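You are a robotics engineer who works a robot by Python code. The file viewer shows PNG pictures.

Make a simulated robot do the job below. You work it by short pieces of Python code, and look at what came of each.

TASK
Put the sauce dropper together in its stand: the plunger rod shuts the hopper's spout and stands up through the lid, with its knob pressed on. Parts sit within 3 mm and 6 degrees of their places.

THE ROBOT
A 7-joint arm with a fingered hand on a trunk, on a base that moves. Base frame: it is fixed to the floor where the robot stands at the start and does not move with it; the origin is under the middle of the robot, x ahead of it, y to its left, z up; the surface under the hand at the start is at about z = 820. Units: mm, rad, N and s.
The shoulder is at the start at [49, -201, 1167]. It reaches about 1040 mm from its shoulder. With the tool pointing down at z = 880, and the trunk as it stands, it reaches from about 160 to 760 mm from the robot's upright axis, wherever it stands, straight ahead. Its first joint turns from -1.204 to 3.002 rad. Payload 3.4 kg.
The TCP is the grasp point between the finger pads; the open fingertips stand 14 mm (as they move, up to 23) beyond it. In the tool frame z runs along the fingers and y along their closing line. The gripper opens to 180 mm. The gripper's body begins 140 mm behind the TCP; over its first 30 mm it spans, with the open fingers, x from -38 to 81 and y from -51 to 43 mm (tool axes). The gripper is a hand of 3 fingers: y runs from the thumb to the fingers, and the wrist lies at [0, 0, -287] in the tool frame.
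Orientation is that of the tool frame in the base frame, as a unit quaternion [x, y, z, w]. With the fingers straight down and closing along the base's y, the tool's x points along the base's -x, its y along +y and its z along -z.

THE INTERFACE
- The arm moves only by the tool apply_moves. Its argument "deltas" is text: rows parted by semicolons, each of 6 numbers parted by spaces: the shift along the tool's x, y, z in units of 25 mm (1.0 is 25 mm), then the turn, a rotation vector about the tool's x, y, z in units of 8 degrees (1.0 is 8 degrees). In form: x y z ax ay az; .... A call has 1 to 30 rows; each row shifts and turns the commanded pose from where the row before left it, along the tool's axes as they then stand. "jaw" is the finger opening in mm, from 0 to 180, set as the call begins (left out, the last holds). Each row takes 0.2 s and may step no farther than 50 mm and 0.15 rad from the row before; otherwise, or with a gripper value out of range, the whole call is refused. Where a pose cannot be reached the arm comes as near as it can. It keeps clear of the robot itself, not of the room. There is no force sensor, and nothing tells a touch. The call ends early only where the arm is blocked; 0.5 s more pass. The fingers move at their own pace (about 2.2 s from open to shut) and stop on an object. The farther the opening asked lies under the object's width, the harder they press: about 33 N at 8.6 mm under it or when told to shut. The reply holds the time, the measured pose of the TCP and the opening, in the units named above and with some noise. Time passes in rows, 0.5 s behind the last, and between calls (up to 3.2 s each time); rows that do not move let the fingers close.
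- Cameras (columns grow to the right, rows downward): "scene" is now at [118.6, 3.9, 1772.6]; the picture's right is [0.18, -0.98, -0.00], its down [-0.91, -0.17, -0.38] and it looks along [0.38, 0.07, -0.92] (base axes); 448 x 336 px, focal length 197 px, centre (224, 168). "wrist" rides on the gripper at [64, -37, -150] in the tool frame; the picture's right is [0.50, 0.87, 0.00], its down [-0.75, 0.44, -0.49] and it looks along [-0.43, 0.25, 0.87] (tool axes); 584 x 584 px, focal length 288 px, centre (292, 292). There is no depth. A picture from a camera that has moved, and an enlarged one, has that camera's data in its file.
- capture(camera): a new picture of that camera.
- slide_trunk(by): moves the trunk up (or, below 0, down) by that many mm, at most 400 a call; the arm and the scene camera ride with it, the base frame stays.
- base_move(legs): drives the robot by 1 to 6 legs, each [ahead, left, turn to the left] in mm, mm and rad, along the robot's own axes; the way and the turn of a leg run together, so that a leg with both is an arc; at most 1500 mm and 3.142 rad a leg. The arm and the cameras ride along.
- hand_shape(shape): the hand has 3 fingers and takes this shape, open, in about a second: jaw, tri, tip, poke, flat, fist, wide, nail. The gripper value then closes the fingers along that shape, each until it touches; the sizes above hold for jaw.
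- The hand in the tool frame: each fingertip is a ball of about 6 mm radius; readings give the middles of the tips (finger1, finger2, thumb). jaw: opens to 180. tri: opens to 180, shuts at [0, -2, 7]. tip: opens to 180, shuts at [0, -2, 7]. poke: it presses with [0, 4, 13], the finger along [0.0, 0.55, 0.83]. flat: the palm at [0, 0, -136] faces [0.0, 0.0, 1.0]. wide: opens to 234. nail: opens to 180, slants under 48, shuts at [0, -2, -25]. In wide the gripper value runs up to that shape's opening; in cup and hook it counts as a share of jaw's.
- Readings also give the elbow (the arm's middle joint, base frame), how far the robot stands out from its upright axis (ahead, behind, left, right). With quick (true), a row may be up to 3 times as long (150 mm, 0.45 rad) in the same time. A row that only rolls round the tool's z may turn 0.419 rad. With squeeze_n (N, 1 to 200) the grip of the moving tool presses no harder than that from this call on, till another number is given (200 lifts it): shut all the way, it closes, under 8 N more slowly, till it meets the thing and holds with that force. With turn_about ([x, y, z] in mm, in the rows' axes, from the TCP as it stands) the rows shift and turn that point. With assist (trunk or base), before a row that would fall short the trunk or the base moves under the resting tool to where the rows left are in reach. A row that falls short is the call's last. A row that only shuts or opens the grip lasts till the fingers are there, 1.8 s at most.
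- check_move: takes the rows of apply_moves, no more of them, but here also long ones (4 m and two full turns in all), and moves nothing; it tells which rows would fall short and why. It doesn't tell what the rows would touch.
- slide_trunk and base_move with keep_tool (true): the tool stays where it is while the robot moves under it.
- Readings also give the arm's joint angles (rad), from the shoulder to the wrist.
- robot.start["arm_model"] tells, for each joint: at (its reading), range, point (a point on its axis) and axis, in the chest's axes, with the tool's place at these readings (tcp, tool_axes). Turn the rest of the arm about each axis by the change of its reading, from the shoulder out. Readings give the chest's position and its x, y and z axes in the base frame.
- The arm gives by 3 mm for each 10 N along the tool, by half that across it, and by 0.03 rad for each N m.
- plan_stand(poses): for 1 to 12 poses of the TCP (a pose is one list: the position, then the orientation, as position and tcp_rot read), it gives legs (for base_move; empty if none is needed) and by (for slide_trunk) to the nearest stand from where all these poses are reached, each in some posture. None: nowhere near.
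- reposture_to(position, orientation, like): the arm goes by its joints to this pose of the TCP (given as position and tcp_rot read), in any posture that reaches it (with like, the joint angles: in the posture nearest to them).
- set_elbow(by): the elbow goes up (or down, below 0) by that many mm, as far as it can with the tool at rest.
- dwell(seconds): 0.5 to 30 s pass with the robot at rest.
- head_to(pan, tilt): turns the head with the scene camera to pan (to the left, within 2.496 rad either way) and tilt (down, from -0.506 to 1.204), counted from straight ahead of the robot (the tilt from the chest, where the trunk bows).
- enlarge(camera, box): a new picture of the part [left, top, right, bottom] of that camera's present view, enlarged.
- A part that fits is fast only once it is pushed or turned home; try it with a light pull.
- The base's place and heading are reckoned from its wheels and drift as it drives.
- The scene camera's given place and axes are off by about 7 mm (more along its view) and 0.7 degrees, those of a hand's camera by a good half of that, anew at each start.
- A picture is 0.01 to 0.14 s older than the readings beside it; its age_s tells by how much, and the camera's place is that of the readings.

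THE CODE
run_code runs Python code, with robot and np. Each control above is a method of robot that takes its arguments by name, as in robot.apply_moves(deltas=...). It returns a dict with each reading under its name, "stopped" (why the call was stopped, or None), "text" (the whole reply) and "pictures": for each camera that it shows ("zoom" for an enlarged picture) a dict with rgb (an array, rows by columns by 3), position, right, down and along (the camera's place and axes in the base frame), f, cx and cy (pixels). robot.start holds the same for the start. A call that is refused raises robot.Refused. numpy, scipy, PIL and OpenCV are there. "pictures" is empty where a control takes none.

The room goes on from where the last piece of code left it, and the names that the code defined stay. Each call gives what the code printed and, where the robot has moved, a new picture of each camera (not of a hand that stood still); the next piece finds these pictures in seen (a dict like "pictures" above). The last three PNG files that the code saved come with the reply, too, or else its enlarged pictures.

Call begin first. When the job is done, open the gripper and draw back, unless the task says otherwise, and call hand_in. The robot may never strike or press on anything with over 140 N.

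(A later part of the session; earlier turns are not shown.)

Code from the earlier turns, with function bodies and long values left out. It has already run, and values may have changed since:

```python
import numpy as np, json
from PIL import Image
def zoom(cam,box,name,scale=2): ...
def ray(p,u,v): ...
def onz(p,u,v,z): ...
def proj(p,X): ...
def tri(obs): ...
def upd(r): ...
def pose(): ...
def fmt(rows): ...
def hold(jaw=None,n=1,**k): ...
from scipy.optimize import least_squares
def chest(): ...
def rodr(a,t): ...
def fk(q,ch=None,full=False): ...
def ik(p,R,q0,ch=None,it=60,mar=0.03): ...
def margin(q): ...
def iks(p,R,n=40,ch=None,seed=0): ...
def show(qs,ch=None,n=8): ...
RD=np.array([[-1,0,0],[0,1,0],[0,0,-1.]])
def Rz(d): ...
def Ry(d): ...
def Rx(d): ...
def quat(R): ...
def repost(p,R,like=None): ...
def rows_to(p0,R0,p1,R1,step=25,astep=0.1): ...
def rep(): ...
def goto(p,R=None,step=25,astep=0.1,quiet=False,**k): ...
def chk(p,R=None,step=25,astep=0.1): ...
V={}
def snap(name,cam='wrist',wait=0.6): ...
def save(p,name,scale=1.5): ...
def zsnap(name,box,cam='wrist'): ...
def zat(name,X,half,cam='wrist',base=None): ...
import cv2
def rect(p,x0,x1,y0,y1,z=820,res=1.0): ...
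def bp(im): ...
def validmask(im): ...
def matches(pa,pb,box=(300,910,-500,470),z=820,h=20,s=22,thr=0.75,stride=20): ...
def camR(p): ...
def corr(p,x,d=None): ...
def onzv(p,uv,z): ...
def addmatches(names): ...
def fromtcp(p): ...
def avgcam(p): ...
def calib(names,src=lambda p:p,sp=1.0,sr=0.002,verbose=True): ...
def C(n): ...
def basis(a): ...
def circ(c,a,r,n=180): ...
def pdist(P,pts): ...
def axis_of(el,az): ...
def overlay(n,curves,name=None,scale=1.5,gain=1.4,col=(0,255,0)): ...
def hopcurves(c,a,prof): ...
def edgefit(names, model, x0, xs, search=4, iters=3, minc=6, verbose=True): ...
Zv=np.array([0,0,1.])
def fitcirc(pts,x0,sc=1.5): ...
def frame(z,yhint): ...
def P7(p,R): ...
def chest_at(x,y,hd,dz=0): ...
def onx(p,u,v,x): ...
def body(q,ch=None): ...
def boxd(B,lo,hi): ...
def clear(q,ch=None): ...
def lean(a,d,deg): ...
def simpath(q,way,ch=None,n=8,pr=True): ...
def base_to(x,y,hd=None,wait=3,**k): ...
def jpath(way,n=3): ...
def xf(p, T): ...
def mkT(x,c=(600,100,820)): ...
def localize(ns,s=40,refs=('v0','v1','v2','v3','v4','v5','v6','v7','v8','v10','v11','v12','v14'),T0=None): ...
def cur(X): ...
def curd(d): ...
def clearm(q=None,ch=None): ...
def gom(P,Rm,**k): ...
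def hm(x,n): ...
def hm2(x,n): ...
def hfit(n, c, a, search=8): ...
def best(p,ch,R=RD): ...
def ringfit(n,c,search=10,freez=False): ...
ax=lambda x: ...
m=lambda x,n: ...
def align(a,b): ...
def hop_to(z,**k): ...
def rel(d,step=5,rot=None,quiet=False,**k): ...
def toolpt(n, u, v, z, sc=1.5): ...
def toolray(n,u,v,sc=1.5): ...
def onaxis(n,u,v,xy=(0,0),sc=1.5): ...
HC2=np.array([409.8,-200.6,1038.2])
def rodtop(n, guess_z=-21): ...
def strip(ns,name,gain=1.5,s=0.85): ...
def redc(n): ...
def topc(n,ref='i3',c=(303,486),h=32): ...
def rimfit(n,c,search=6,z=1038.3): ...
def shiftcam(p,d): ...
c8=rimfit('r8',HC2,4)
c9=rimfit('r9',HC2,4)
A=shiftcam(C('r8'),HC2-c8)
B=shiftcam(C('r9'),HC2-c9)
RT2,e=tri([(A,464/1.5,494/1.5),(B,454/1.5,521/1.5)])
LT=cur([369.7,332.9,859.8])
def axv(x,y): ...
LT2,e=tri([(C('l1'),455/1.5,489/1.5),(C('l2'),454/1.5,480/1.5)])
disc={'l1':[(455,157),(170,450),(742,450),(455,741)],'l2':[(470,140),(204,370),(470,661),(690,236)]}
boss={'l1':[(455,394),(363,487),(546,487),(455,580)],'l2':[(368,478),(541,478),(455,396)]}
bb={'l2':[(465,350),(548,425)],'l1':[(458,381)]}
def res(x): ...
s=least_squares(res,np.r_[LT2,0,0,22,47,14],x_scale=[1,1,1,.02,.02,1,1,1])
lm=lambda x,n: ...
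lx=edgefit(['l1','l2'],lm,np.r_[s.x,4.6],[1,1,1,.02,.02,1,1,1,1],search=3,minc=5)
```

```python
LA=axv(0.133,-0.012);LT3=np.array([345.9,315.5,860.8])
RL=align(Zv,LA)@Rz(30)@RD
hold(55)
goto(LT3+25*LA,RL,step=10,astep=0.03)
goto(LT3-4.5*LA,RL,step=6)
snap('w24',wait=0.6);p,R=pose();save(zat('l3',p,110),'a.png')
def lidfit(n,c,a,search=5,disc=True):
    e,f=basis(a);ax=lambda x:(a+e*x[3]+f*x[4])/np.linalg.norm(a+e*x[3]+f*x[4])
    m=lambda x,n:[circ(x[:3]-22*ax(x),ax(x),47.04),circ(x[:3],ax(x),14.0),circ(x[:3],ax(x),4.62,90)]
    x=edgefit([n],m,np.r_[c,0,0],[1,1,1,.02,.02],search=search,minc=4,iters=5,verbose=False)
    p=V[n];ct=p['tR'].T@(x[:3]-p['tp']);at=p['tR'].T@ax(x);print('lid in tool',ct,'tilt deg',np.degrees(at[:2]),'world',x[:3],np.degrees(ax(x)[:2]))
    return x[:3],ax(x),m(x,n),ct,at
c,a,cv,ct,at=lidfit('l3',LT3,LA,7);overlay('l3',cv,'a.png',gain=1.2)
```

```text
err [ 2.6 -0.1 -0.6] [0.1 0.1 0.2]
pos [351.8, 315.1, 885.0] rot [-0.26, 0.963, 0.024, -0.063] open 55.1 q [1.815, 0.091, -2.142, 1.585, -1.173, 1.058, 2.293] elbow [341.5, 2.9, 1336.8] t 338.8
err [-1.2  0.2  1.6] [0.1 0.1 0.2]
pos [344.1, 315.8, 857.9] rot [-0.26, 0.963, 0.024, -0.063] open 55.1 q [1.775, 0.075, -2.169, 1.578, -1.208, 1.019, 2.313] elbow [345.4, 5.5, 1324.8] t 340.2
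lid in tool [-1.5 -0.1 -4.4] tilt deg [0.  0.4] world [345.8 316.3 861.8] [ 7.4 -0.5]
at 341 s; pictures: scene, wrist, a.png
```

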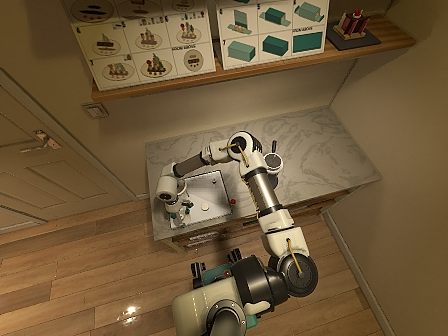

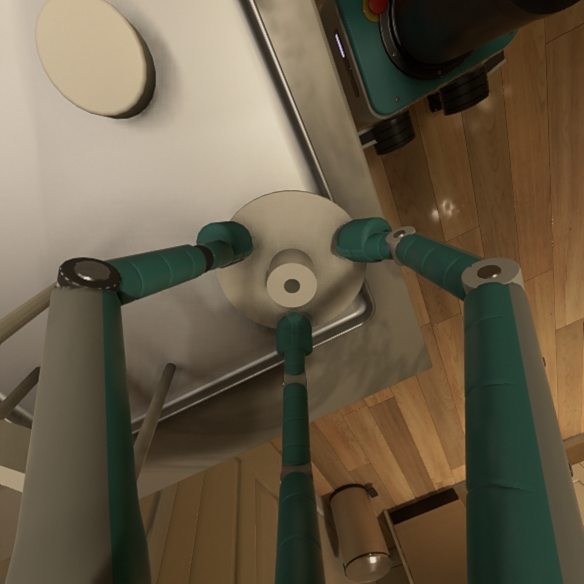

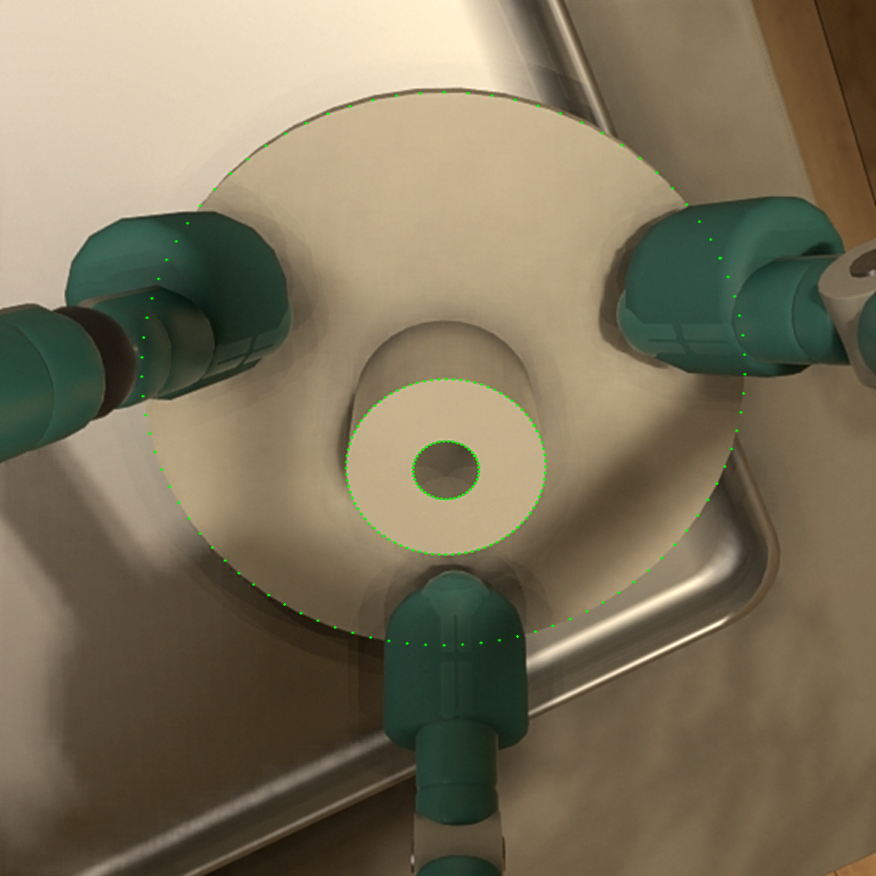

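```python
p,R=pose();rel(R@[-1.5,-0.8,0],2)
r=hold(0,n=8,squeeze_n=7);print(r['opening']);r=hold(0,n=4,squeeze_n=15);print(r['opening'],r['fingertips'])
rel([2,0,10],3);rel([0,0,40],8)
snap('w25',wait=0.6);p,R=pose();zat('l4',p,110)
c,a,cv,ct,at=lidfit('l4',p+R@[0,0.5,-4.4],-R[:,2],7);overlay('l4',cv,'a.png',gain=1.2)
```

```text
moved [ 1.4  0.3 -0.5] now [345.3 316.  857.1] open 55.1 [[29.5, 16.9, 7.7], [-30.2, 16.7, 8.6], [-0.4, -33.7, 6.4]]
24.1
24.6 [[13.7, 8.5, 7.0], [-14.6, 9.0, 6.9], [0.2, -17.0, 6.0]]
moved [ 2.2 -0.9  9.6] now [347.8 315.5 866.9] open 24.6 [[13.7, 8.5, 7.0], [-14.6, 9.0, 6.9], [0.2, -17.0, 6.0]]
moved [ 0.3  0.2 39.3] now [348.1 315.7 906.2] open 24.9 [[13.7, 8.5, 7.0], [-14.6, 9.0, 6.9], [0.2, -17.0, 6.0]]
lid in tool [-0.1 -0.2 -5.9] tilt deg [-0.3  1.5] world [349.2 315.5 912.2] [7.1 0.7]
at 348 s; pictures: scene, wrist, a.png
```

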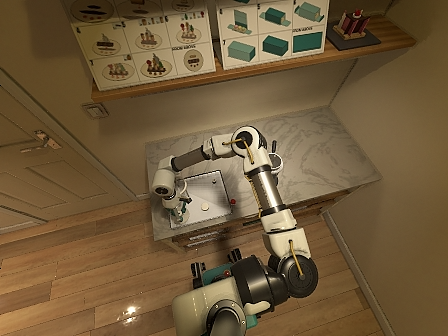

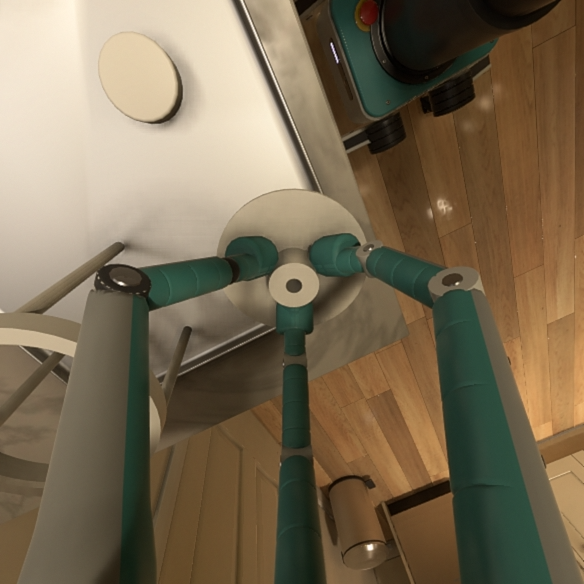

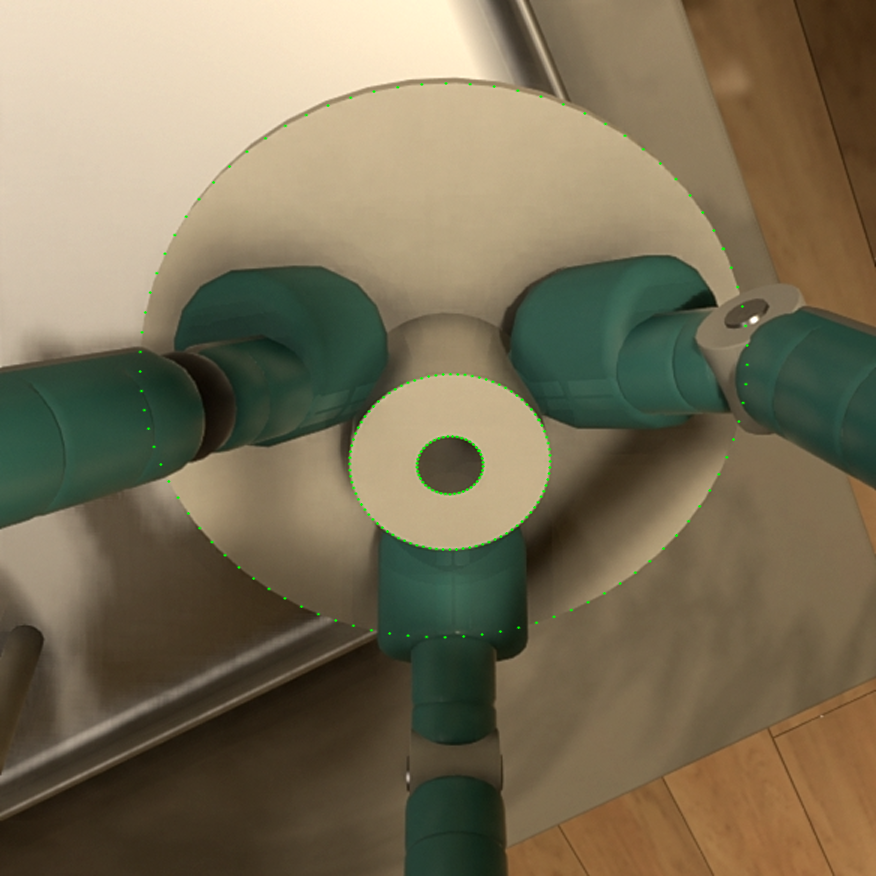

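```python
goto((350,300,1020),Rz(30)@RD,step=20,astep=0.03,quiet=True)
goto((380,100,1160),Rz(15)@RD,step=25,quiet=True)
goto((HC2[0]+10,HC2[1]+75,1160),RD,step=25)
snap('w26',wait=1.5);p,R=pose();zat('l5',p,110);save(zat('l5h',HC2+[0,0,20],90),'b.png')
c,a,cv,ct,at=lidfit('l5',p+R@ct,R@at,4);overlay('l5',cv,'a.png',gain=1.)
```

```text
err [-4.6 -0.7  2.2] [ 0.2  0.1 -0.1]
pos [415.2, -126.3, 1162.2] rot [0.001, 1.0, 0.002, -0.001] open 25.9 q [2.4, 1.056, -2.194, 1.646, -1.203, 1.649, 2.021] elbow [109.9, -302.1, 1412.8] t 356.0
lid in tool [-1.8 -1.2 -5.4] tilt deg [-0.5  0.7] world [ 417.5 -127.6 1167.9] [0.6 0.4]
at 358 s; pictures: scene, wrist, b.png, a.png
```

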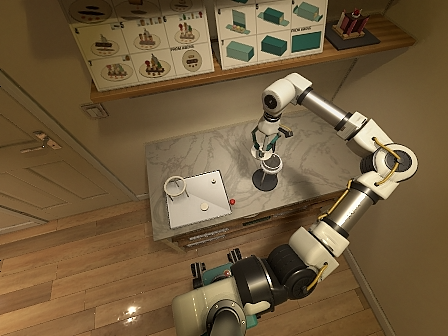

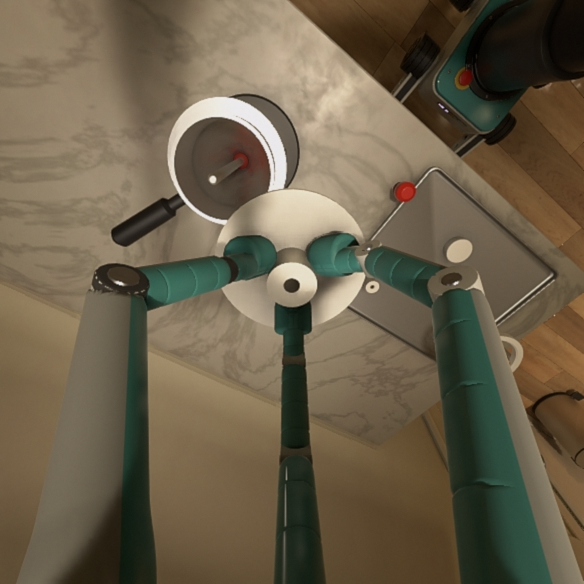

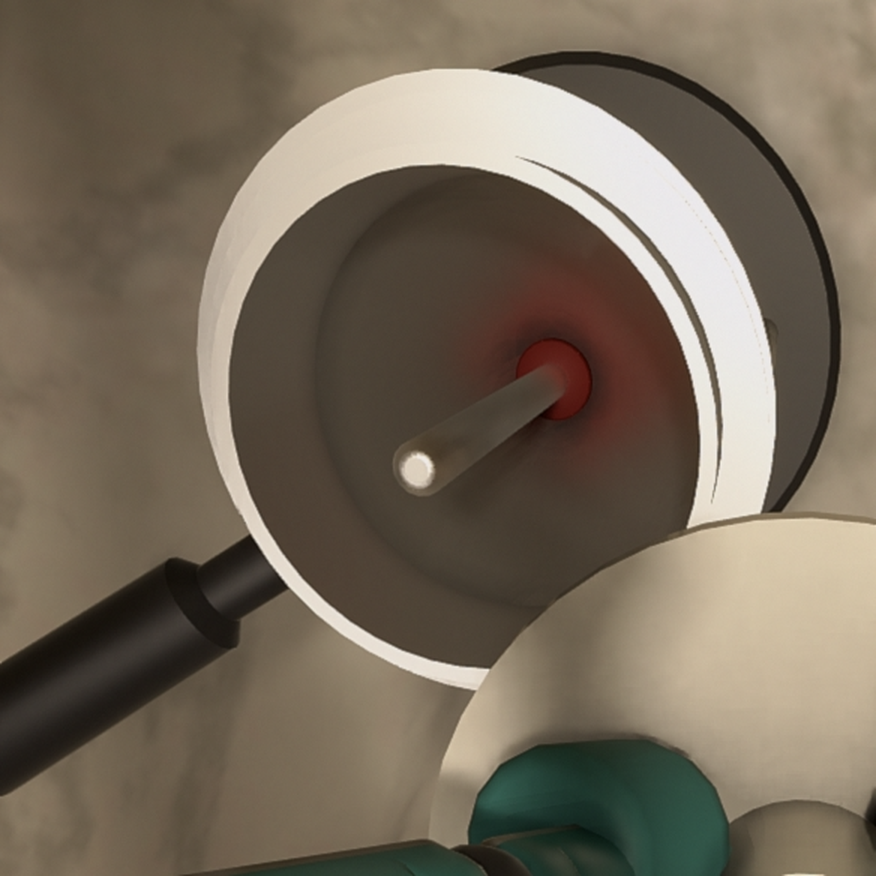

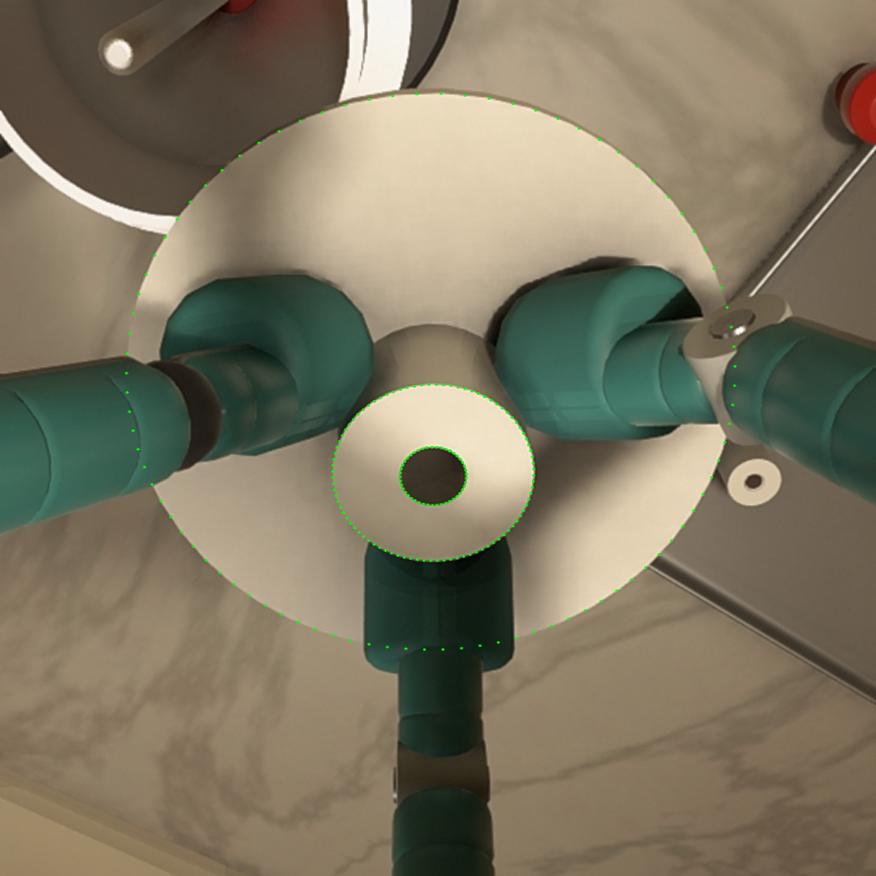

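```python
ch_=rimfit('l5h',HC2,6);rt=onz(C('l5h'),416/1.5,469/1.5,1085.6);print(ch_,rt,rt-ch_)
ROFF=np.r_[((rt-ch_)[:2]+np.array([-2.2,1.2]))/2,0];print(ROFF)
rot=align(a,Zv)
d=np.r_[(ch_+ROFF)[:2],1140]-c;print(d)
rel([d[0],d[1],0],12,rot=rot);rel([0,0,d[2]],6)
def lidview(n,search=5):
    global ct,at
    snap(n+'w',wait=1);p,R=pose();zat(n,p+R@[0,0,40],130)
    c,a,cv,ct,at=lidfit(n,p+R@ct,R@at,search)
    return c,a,cv
c,a,cv=lidview('l6')
overlay('l6',cv+[circ(ch_,Zv,44.6),circ(ch_,Zv,41.6),circ(ch_-[0,0,28],Zv,55.94)],'a.png',gain=1.)
save(zat('sc9',HC2+[0,0,40],38,'scene'),'b.png',2)
```

```text
[ 409.5 -199.8 1038.3] [ 407.4 -198.7 1085.6] [-2.   1.1 47.3]
[-2.1  1.1  0. ]
[-10.2 -71.  -27.9]
moved [ -7.1 -69.7  -2.7] now [ 408.6 -196.1 1159.8] open 25.5 [[14.7, 7.1, 7.3], [-15.0, 8.1, 7.9], [-0.3, -17.7, 6.0]]
moved [ -1.8  -0.3 -26. ] now [ 406.8 -196.4 1133.8] open 25.5 [[14.7, 7.1, 7.3], [-15.0, 8.1, 7.9], [-0.3, -17.7, 6.0]]
lid in tool [-0.6 -1.1 -5.8] tilt deg [0.2 1. ] world [ 407.2 -197.5 1139.6] [-0.7  0.6]
at 362 s; pictures: scene, wrist, a.png, b.png
```

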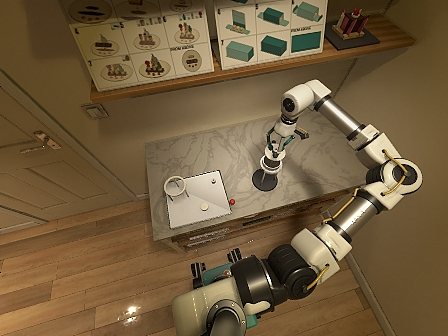

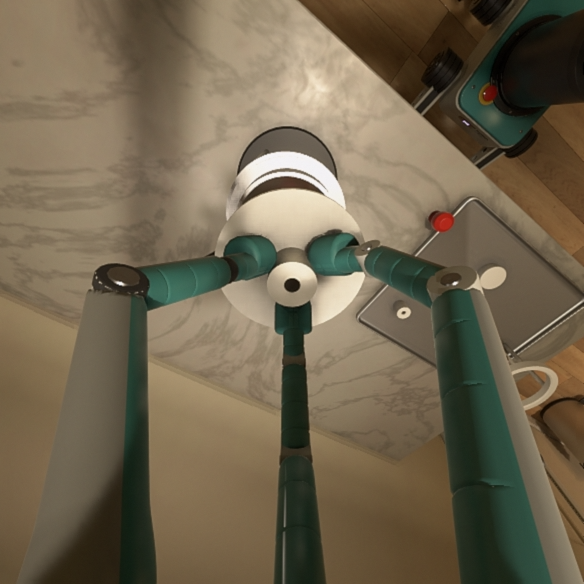

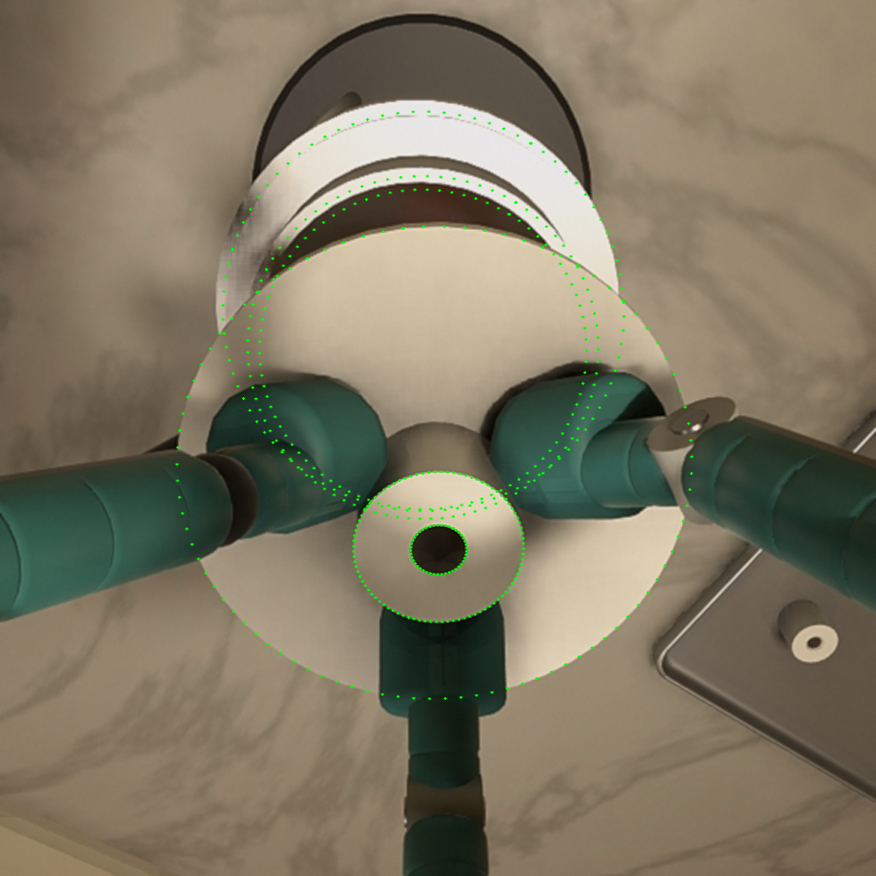

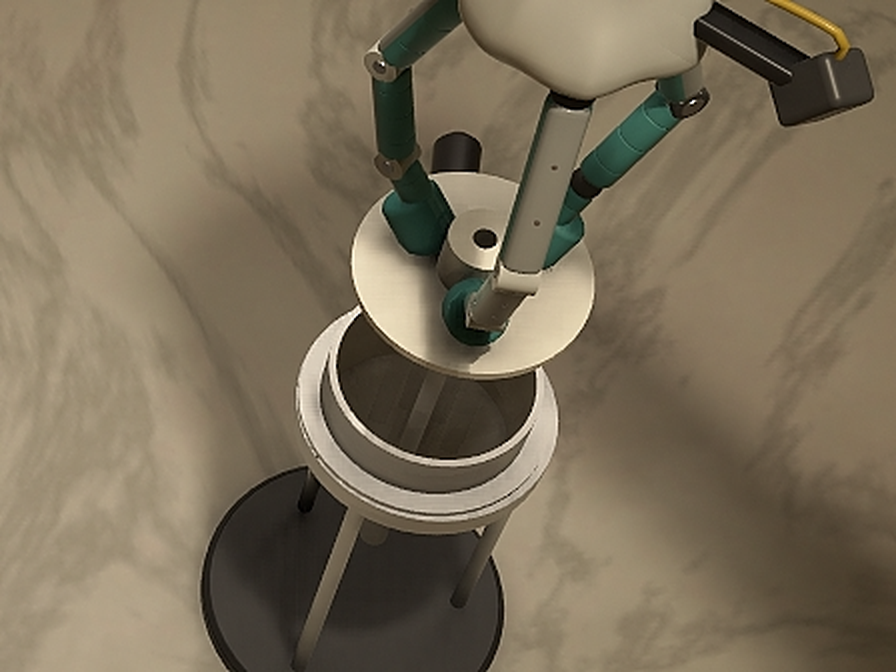

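```python
from matplotlib.path import Path as MPath
def arcfit(n,c,curves,occl=None,search=9,freez=True,minc=12):
    cs=C(n)
    def full(x): return [circ(np.r_[x[0],x[1],x[2] if freez else c[2]]+o,Zv,r,360) for o,r in curves]
    x0=np.array(c,float)
    masks=[]
    for cv in full(x0):
        uv=proj(cs,cv);ok=np.ones(len(uv),bool)
        for oc in (occl or []): ok&=~MPath(proj(cs,oc)).contains_points(uv)
        k=np.argmin(ok) if not ok.all() else 0
        idx=np.roll(np.arange(len(uv)),-k);masks.append(idx[ok[idx]])
    m=lambda x,n:[cv[k] for cv,k in zip(full(x),masks) if len(k)>5]
    x=edgefit([n],m,x0,[1,1,1],search=search,iters=5,minc=minc,verbose=False)
    return x,m(x,n)
def arcfit_(n,c,curves,occl=None,search=9,freez=True,minc=12): pass
for n in ['r8','r9','h14','r7b']:
    cc=rimfit(n,HC2,5);xr=edgefit([n],lambda x,n:[(lambda cv:cv[np.argsort(proj(C(n),cv)[:,1])[:130]][np.argsort(proj(C(n),cv[np.argsort(proj(C(n),cv)[:,1])[:130]])[:,0])])(circ([x[0],x[1],1010.3],Zv,55.94,360))],cc[:2],[1,1],search=4,verbose=False)
    print(n,cc,xr-cc[:2])
```

```text
Traceback (most recent call last):
  File "code70", line 1, in <module>
    from matplotlib.path import Path as MPath
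ModuleNotFoundError: No module named 'matplotlib'
at 362 s; pictures: none, as the robot has not moved
```

```python
def inside(poly,uv):
    P=poly.astype(np.float32).reshape(-1,1,2);return np.array([cv2.pointPolygonTest(P,(float(a),float(b)),False)>=0 for a,b in uv])
def arcfit(n,c,curves,occl=None,search=9,freez=True,minc=12):
    cs=C(n)
    def full(x): return [circ(np.r_[x[0],x[1],x[2] if freez else c[2]]+o,Zv,r,360)[:-1] for o,r in curves]
    x0=np.array(c,float);masks=[]
    for cv in full(x0):
        uv=proj(cs,cv);ok=np.ones(len(uv),bool)
        for oc in (occl or []): ok&=~inside(proj(cs,oc),uv)
        k=np.argmin(ok) if not ok.all() else 0
        idx=np.roll(np.arange(len(uv)),-k);masks.append(idx[ok[idx]])
    m=lambda x,n:[cv[k] for cv,k in zip(full(x),masks) if len(k)>5]
    x=edgefit([n],m,x0,[1,1,1],search=search,iters=5,minc=minc,verbose=False)
    return x,m(x,n)
for n in ['r8','r9','h14','r7b']:
    cc=rimfit(n,HC2,5)
    xr,_=arcfit(n,cc,[(np.array([0,0,-28.]),55.94)],[circ(cc-[0,0,25],Zv,54.5),circ(cc,Zv,46)],search=4,freez=False)
    print(n,cc,xr-cc)
```

```text
r8 [ 409.3 -200.7 1038.3] [-0.5 -1.   0. ]
r9 [ 409.7 -200.9 1038.3] [-1.1 -0.8  0. ]
h14 [ 409.6 -201.1 1038.3] [-0.2 -1.   0. ]
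r7b [ 409.1 -201.2 1038.3] [-0.5 -1.1  0. ]
at 362 s; pictures: none, as the robot has not moved
```

```python
CURV=[(np.zeros(3),41.6),(np.zeros(3),44.6),(np.array([-0.55,-1.0,-28]),55.94),(np.array([0,0,-25.]),44.6)]
def hoploc(n,c,a,guess,name='a.png',search=7,curv=None):
    occ=[circ(c-22*a,a,48.5),circ(c-26*a,a,48.5)]
    g=np.array(guess,float)
    # coarse on the ring's outer edge, then all arcs
    x,_=arcfit(n,g,[CURV[2]],occ,search=search+4,freez=False,minc=25)
    x,cv=arcfit(n,np.r_[x[:2],g[2]],curv or CURV[:3],occ,search=3,freez=True)
    overlay(n,cv,name,gain=1.,col=(255,0,255))
    return x
xh=hoploc('l6',c,a,ch_);print(xh)
hole=c-28*a;print('hole - rod',hole-(xh+ROFF+[0,0,47.3]))
```

```text
[ 408.5 -201.5 1038.1]
hole - rod [ 1.2  2.5 26.3]
at 362 s; pictures: a.png
```

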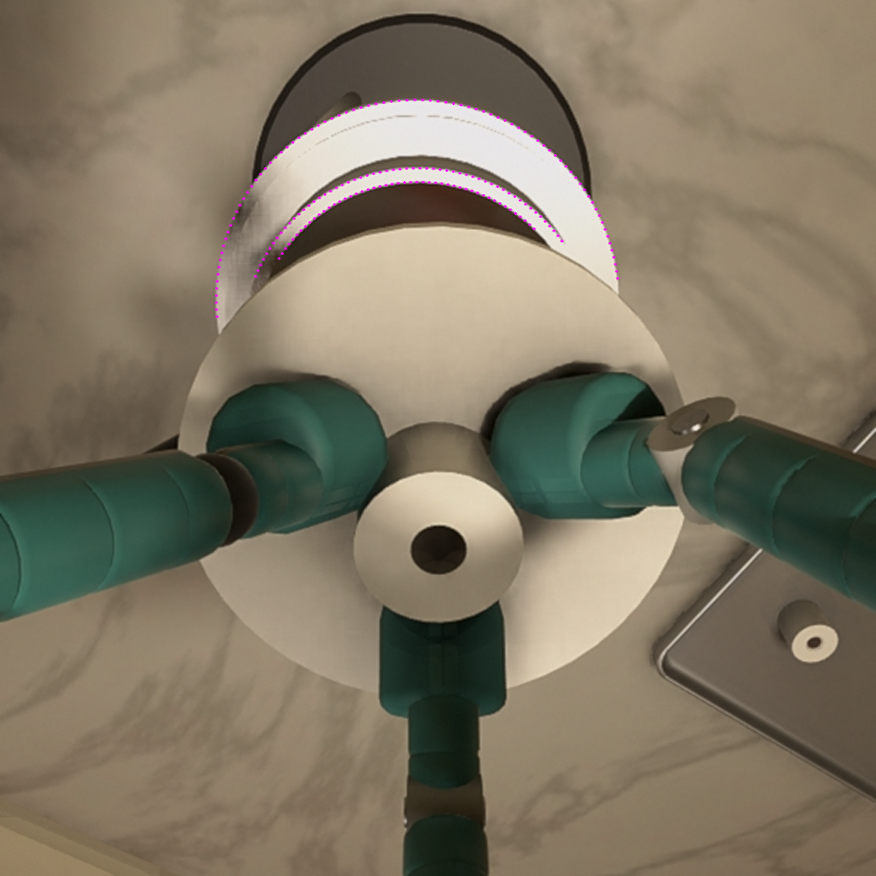

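```python
d=(xh+0.75*ROFF-hole);rel([d[0],d[1],-14],4,rot=align(a,Zv))
c,a,cv=lidview('l7',3)
xh=hoploc('l7',c,a,xh);hole=c-28*a;print(xh,'hole - rod',hole-(xh+ROFF+[0,0,47.3]))
```

```text
moved [  1.1  -2.4 -14.3] now [ 407.8 -198.8 1119.5] open 25.4 [[12.3, 6.8, 6.6], [-15.0, 8.1, 7.9], [-0.3, -17.7, 6.0]]
lid in tool [-0.3 -1.4 -5.4] tilt deg [0.2 0.7] world [ 408.2 -200.2 1124.8] [-0.2 -0.3]
[ 410.  -201.2 1037.6] hole - rod [ 0.4 -0.  11.8]
at 364 s; pictures: scene, wrist, a.png
```

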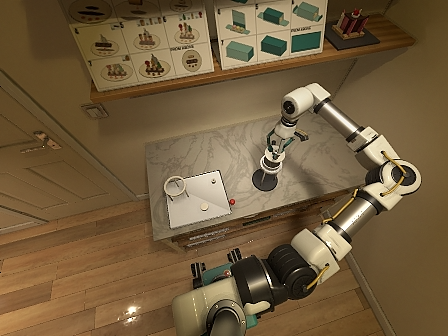

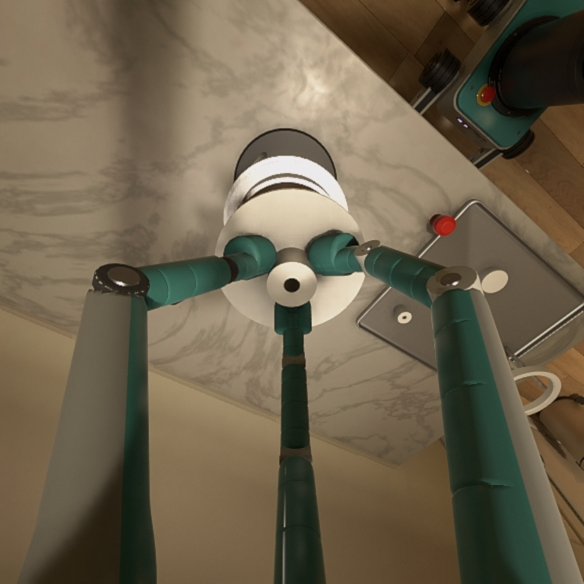

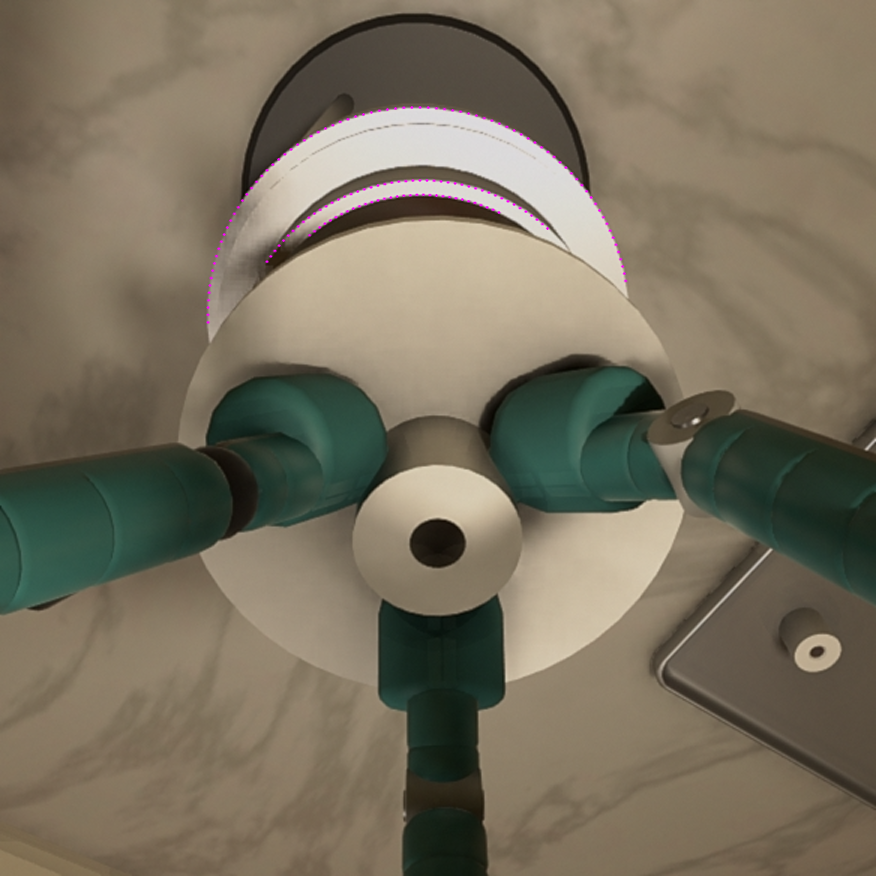

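```python
z0=pose()[0][2];tot=0
for i,dz in enumerate([8,6,6,8,12]):
    rel([0,0,-dz],2,quiet=True);tot+=dz
    c,a,cv=lidview('m%d'%i,3);lag=pose()[0][2]-(z0-tot);print(tot,'lag %.1f'%lag)
    if lag>2.8 or ct[2]<-8: print('held back');break
xh=hoploc('m%d'%i,c,a,xh,curv=CURV[1:]);print(xh,c-xh)
```

```text
lid in tool [-1.  -1.2 -6.3] tilt deg [0.3 0.6] world [ 406.7 -200.2 1117. ] [-0.3 -0.4]
8 lag -0.7
lid in tool [-0.5 -0.8 -5.9] tilt deg [0.3 0.5] world [ 407.9 -200.1 1111.1] [-0.3 -0.5]
14 lag -0.2
lid in tool [-0.4 -1.2 -6.1] tilt deg [0.2 0.6] world [ 407.5 -199.4 1105.8] [-0.2 -0.4]
20 lag 0.3
lid in tool [-0.4 -1.8 -6.8] tilt deg [0.1 0.6] world [ 407.7 -198.8 1096.4] [-0.1 -0.4]
28 lag -1.8
lid in tool [-1.  -0.8 -5.8] tilt deg [0.1 0.1] world [ 408.  -198.7 1084.1] [-0.1 -0.9]
40 lag -1.0
[ 409.8 -200.5 1037.8] [-1.7  1.8 46.3]
at 377 s; pictures: scene, wrist, a.png
```

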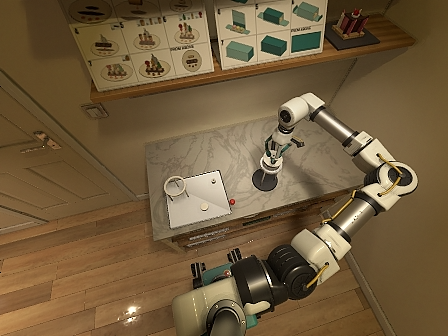

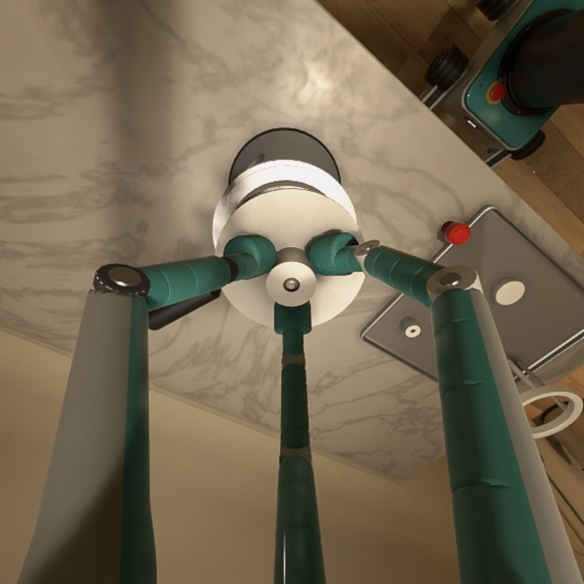

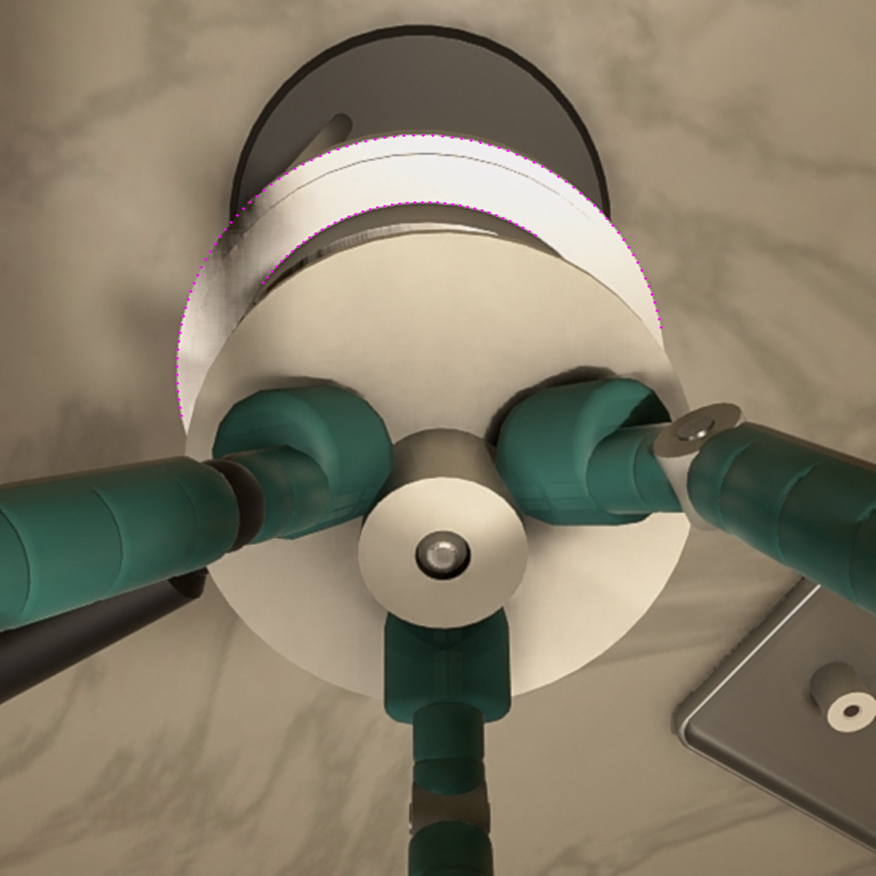

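```python
d=xh-(c-30*a);rel([d[0],d[1],-7],2,rot=align(a,Zv))
c,a,cv=lidview('n0',3)
xh=hoploc('n0',c,a,xh,curv=CURV[2:]);print(xh,c-xh,(c-30*a)-xh)
```

```text
moved [ 1.1 -1.7 -4.6] now [ 408.1 -199.5 1073.8] open 25.1 [[14.1, 6.6, 7.2], [-15.1, 8.3, 7.2], [0.1, -18.5, 6.2]]
lid in tool [-0.6 -1.7 -5. ] tilt deg [0.2 0.6] world [ 408.8 -201.4 1078.8] [-0.2  0.4]
[ 408.9 -200.9 1038.9] [-0.1 -0.5 40. ] [ 0.1 -0.7 10. ]
at 379 s; pictures: scene, wrist, a.png
```

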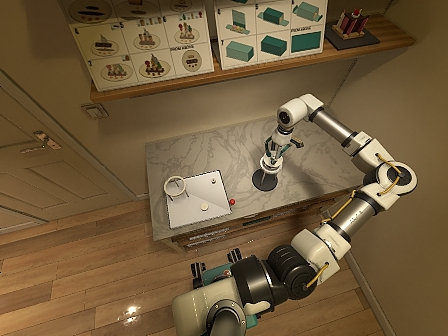

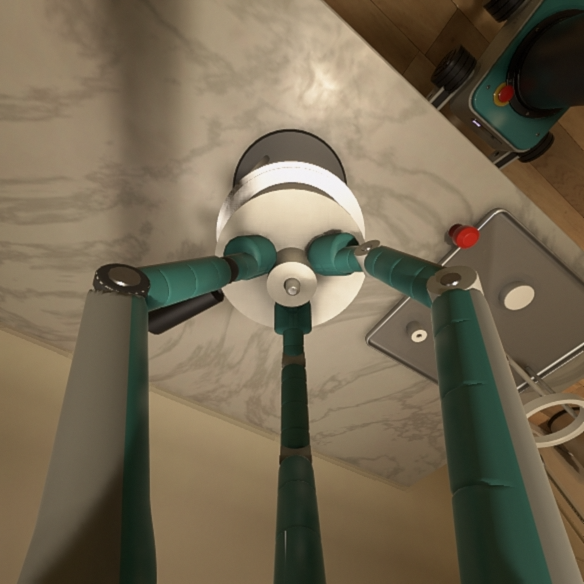

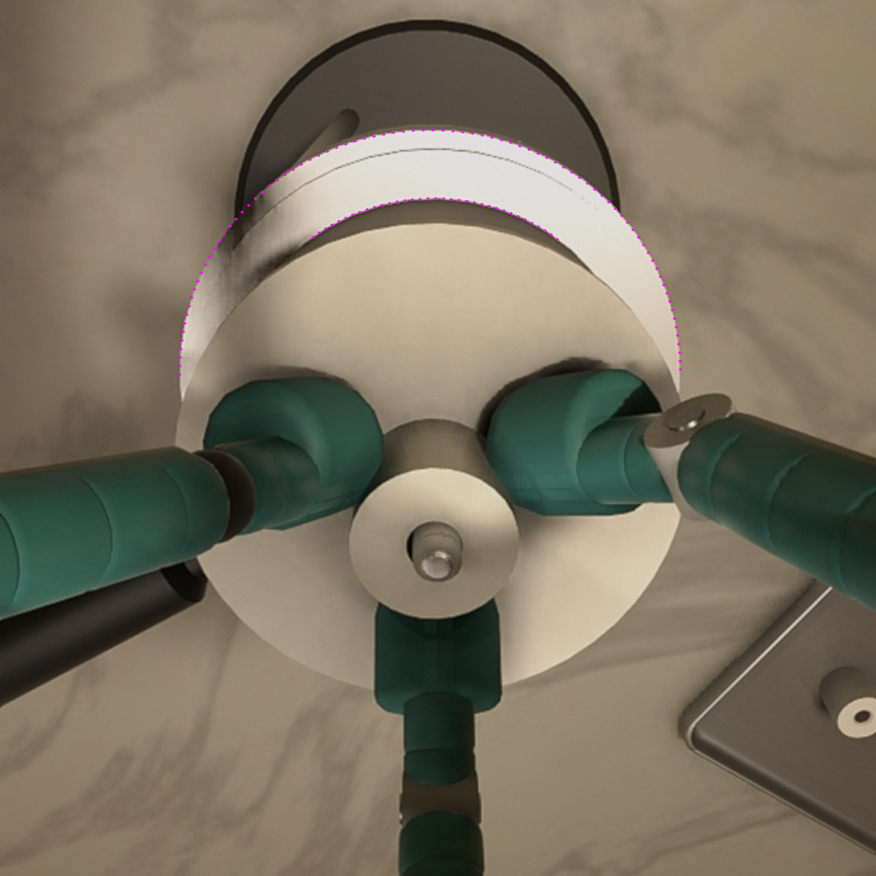

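```python
z0=pose()[0][2];tot=0
for i,dz in enumerate([7,4,4,3]):
    rel([0,0.4 if i==0 else 0,-dz],1.5,quiet=True);tot+=dz
    c,a,cv=lidview('n%d'%(i+1),3);lag=pose()[0][2]-(z0-tot)
    xh=hoploc('n%d'%(i+1),c,a,xh,curv=CURV[2:],search=2);print(tot,'lag %.1f'%lag,'lid-rim',c-xh,xh)
    if lag>2.8 or ct[2]<-8: print('held back');break
save(zat('sc10',HC2+[0,0,0],38,'scene'),'b.png',2)
```

```text
lid in tool [-1.  -0.8 -6.1] tilt deg [0.2 0.6] world [ 408.3 -199.7 1072.2] [-0.2  0.4]
7 lag -0.7 lid-rim [-0.6 -0.  33.2] [ 408.9 -199.7 1039. ]
lid in tool [-1.6 -1.  -5.8] tilt deg [-2.6  0.6] world [ 409.8 -200.4 1067.6] [2.7 0.4]
11 lag -1.0 lid-rim [ 0.4  0.3 30. ] [ 409.4 -200.7 1037.6]
lid in tool [-2.1 -1.1 -6.7] tilt deg [-4.   0.9] world [ 410.2 -199.7 1067.3] [4.  0.7]
15 lag 1.8 lid-rim [ 1.3  0.3 29. ] [ 408.9 -200.  1038.4]
lid in tool [-2.4 -1.8 -7. ] tilt deg [-4.2  0.9] world [ 411.2 -200.  1066.7] [4.1 0.7]
18 lag 3.9 lid-rim [ 1.3  0.5 28.8] [ 409.9 -200.4 1037.9]
held back
at 388 s; pictures: scene, wrist, a.png, b.png
```

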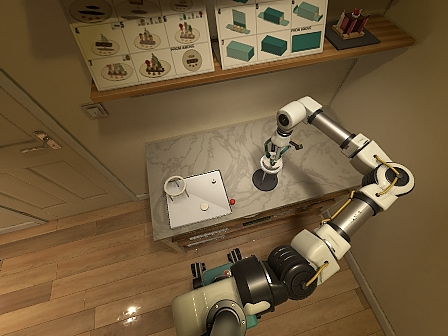

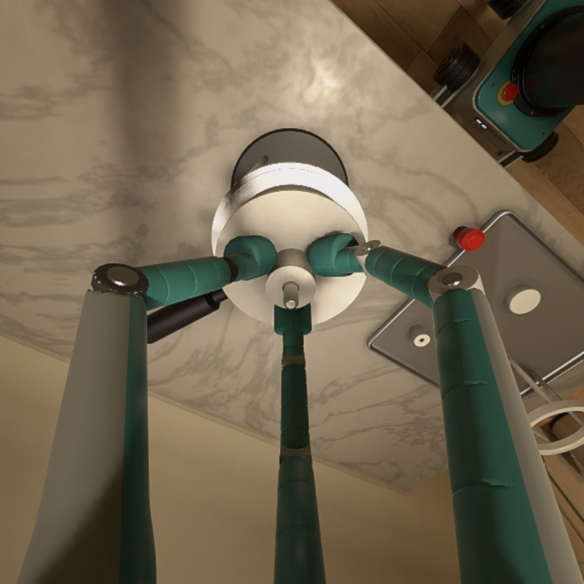

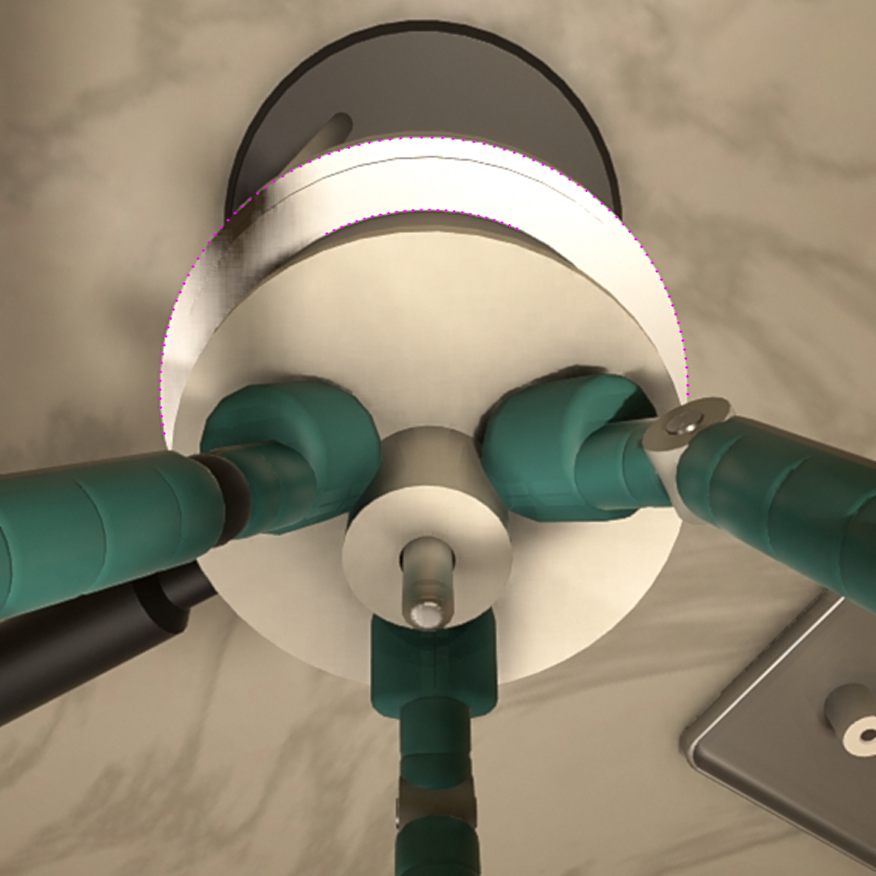

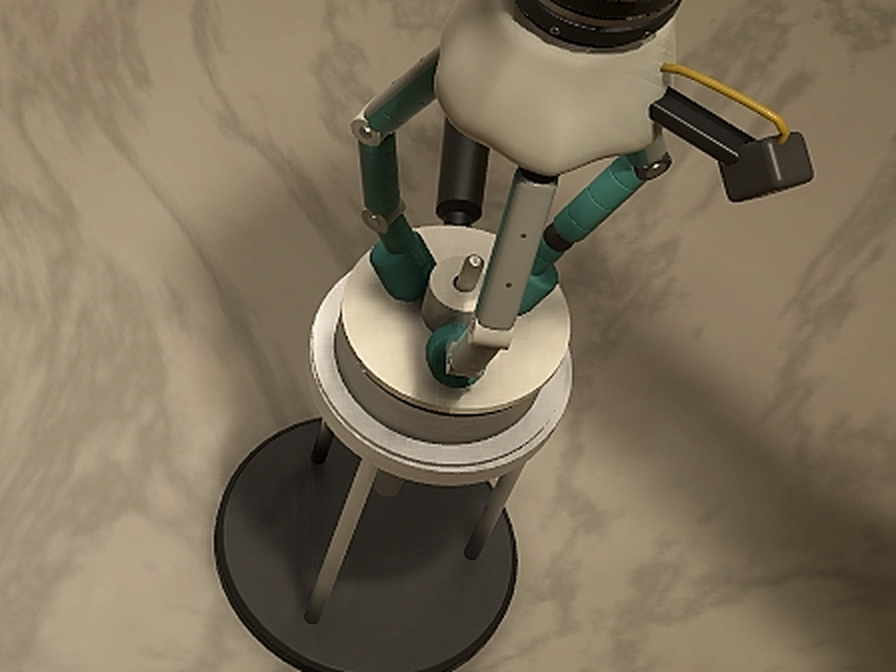

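```python
rel([0,0,4.5],1.5)
c,a,cv=lidview('n5',3);xh=hoploc('n5',c,a,xh,curv=CURV[2:],search=2);print('boss-rim',c-xh,'plug',(c-30*a)-xh)
rel([1.5,0,0],0.5)
c,a,cv=lidview('n6',3);xh=hoploc('n6',c,a,xh,curv=CURV[2:],search=2);print('boss-rim',c-xh,'plug',(c-30*a)-xh)
save(zat('sc11',HC2+[0,0,0],38,'scene'),'b.png',2)
```

```text
moved [ 0.  -0.3  0.4] now [ 408.8 -198.4 1060.1] open 26.5 [[13.1, 6.4, 4.9], [-16.1, 8.2, 6.8], [0.1, -18.5, 6.2]]
lid in tool [-2.4 -0.9 -6.6] tilt deg [-3.6  2.4] world [ 411.1 -199.4 1066.6] [3.7 2.1]
boss-rim [ 1.1  0.6 29. ] plug [-0.9 -0.5 -0.9]
moved [ 0.2  0.2 -0.2] now [ 408.9 -198.3 1059.8] open 26.5 [[13.1, 6.4, 4.9], [-15.0, 7.7, 7.2], [0.1, -18.5, 6.2]]
lid in tool [-2.3 -0.9 -6.7] tilt deg [-3.7  2.4] world [ 411.3 -199.3 1066.4] [3.8 2.3]
boss-rim [ 1.2  0.8 28.8] plug [-0.8 -0.4 -1.2]
at 393 s; pictures: scene, wrist, a.png, b.png
```

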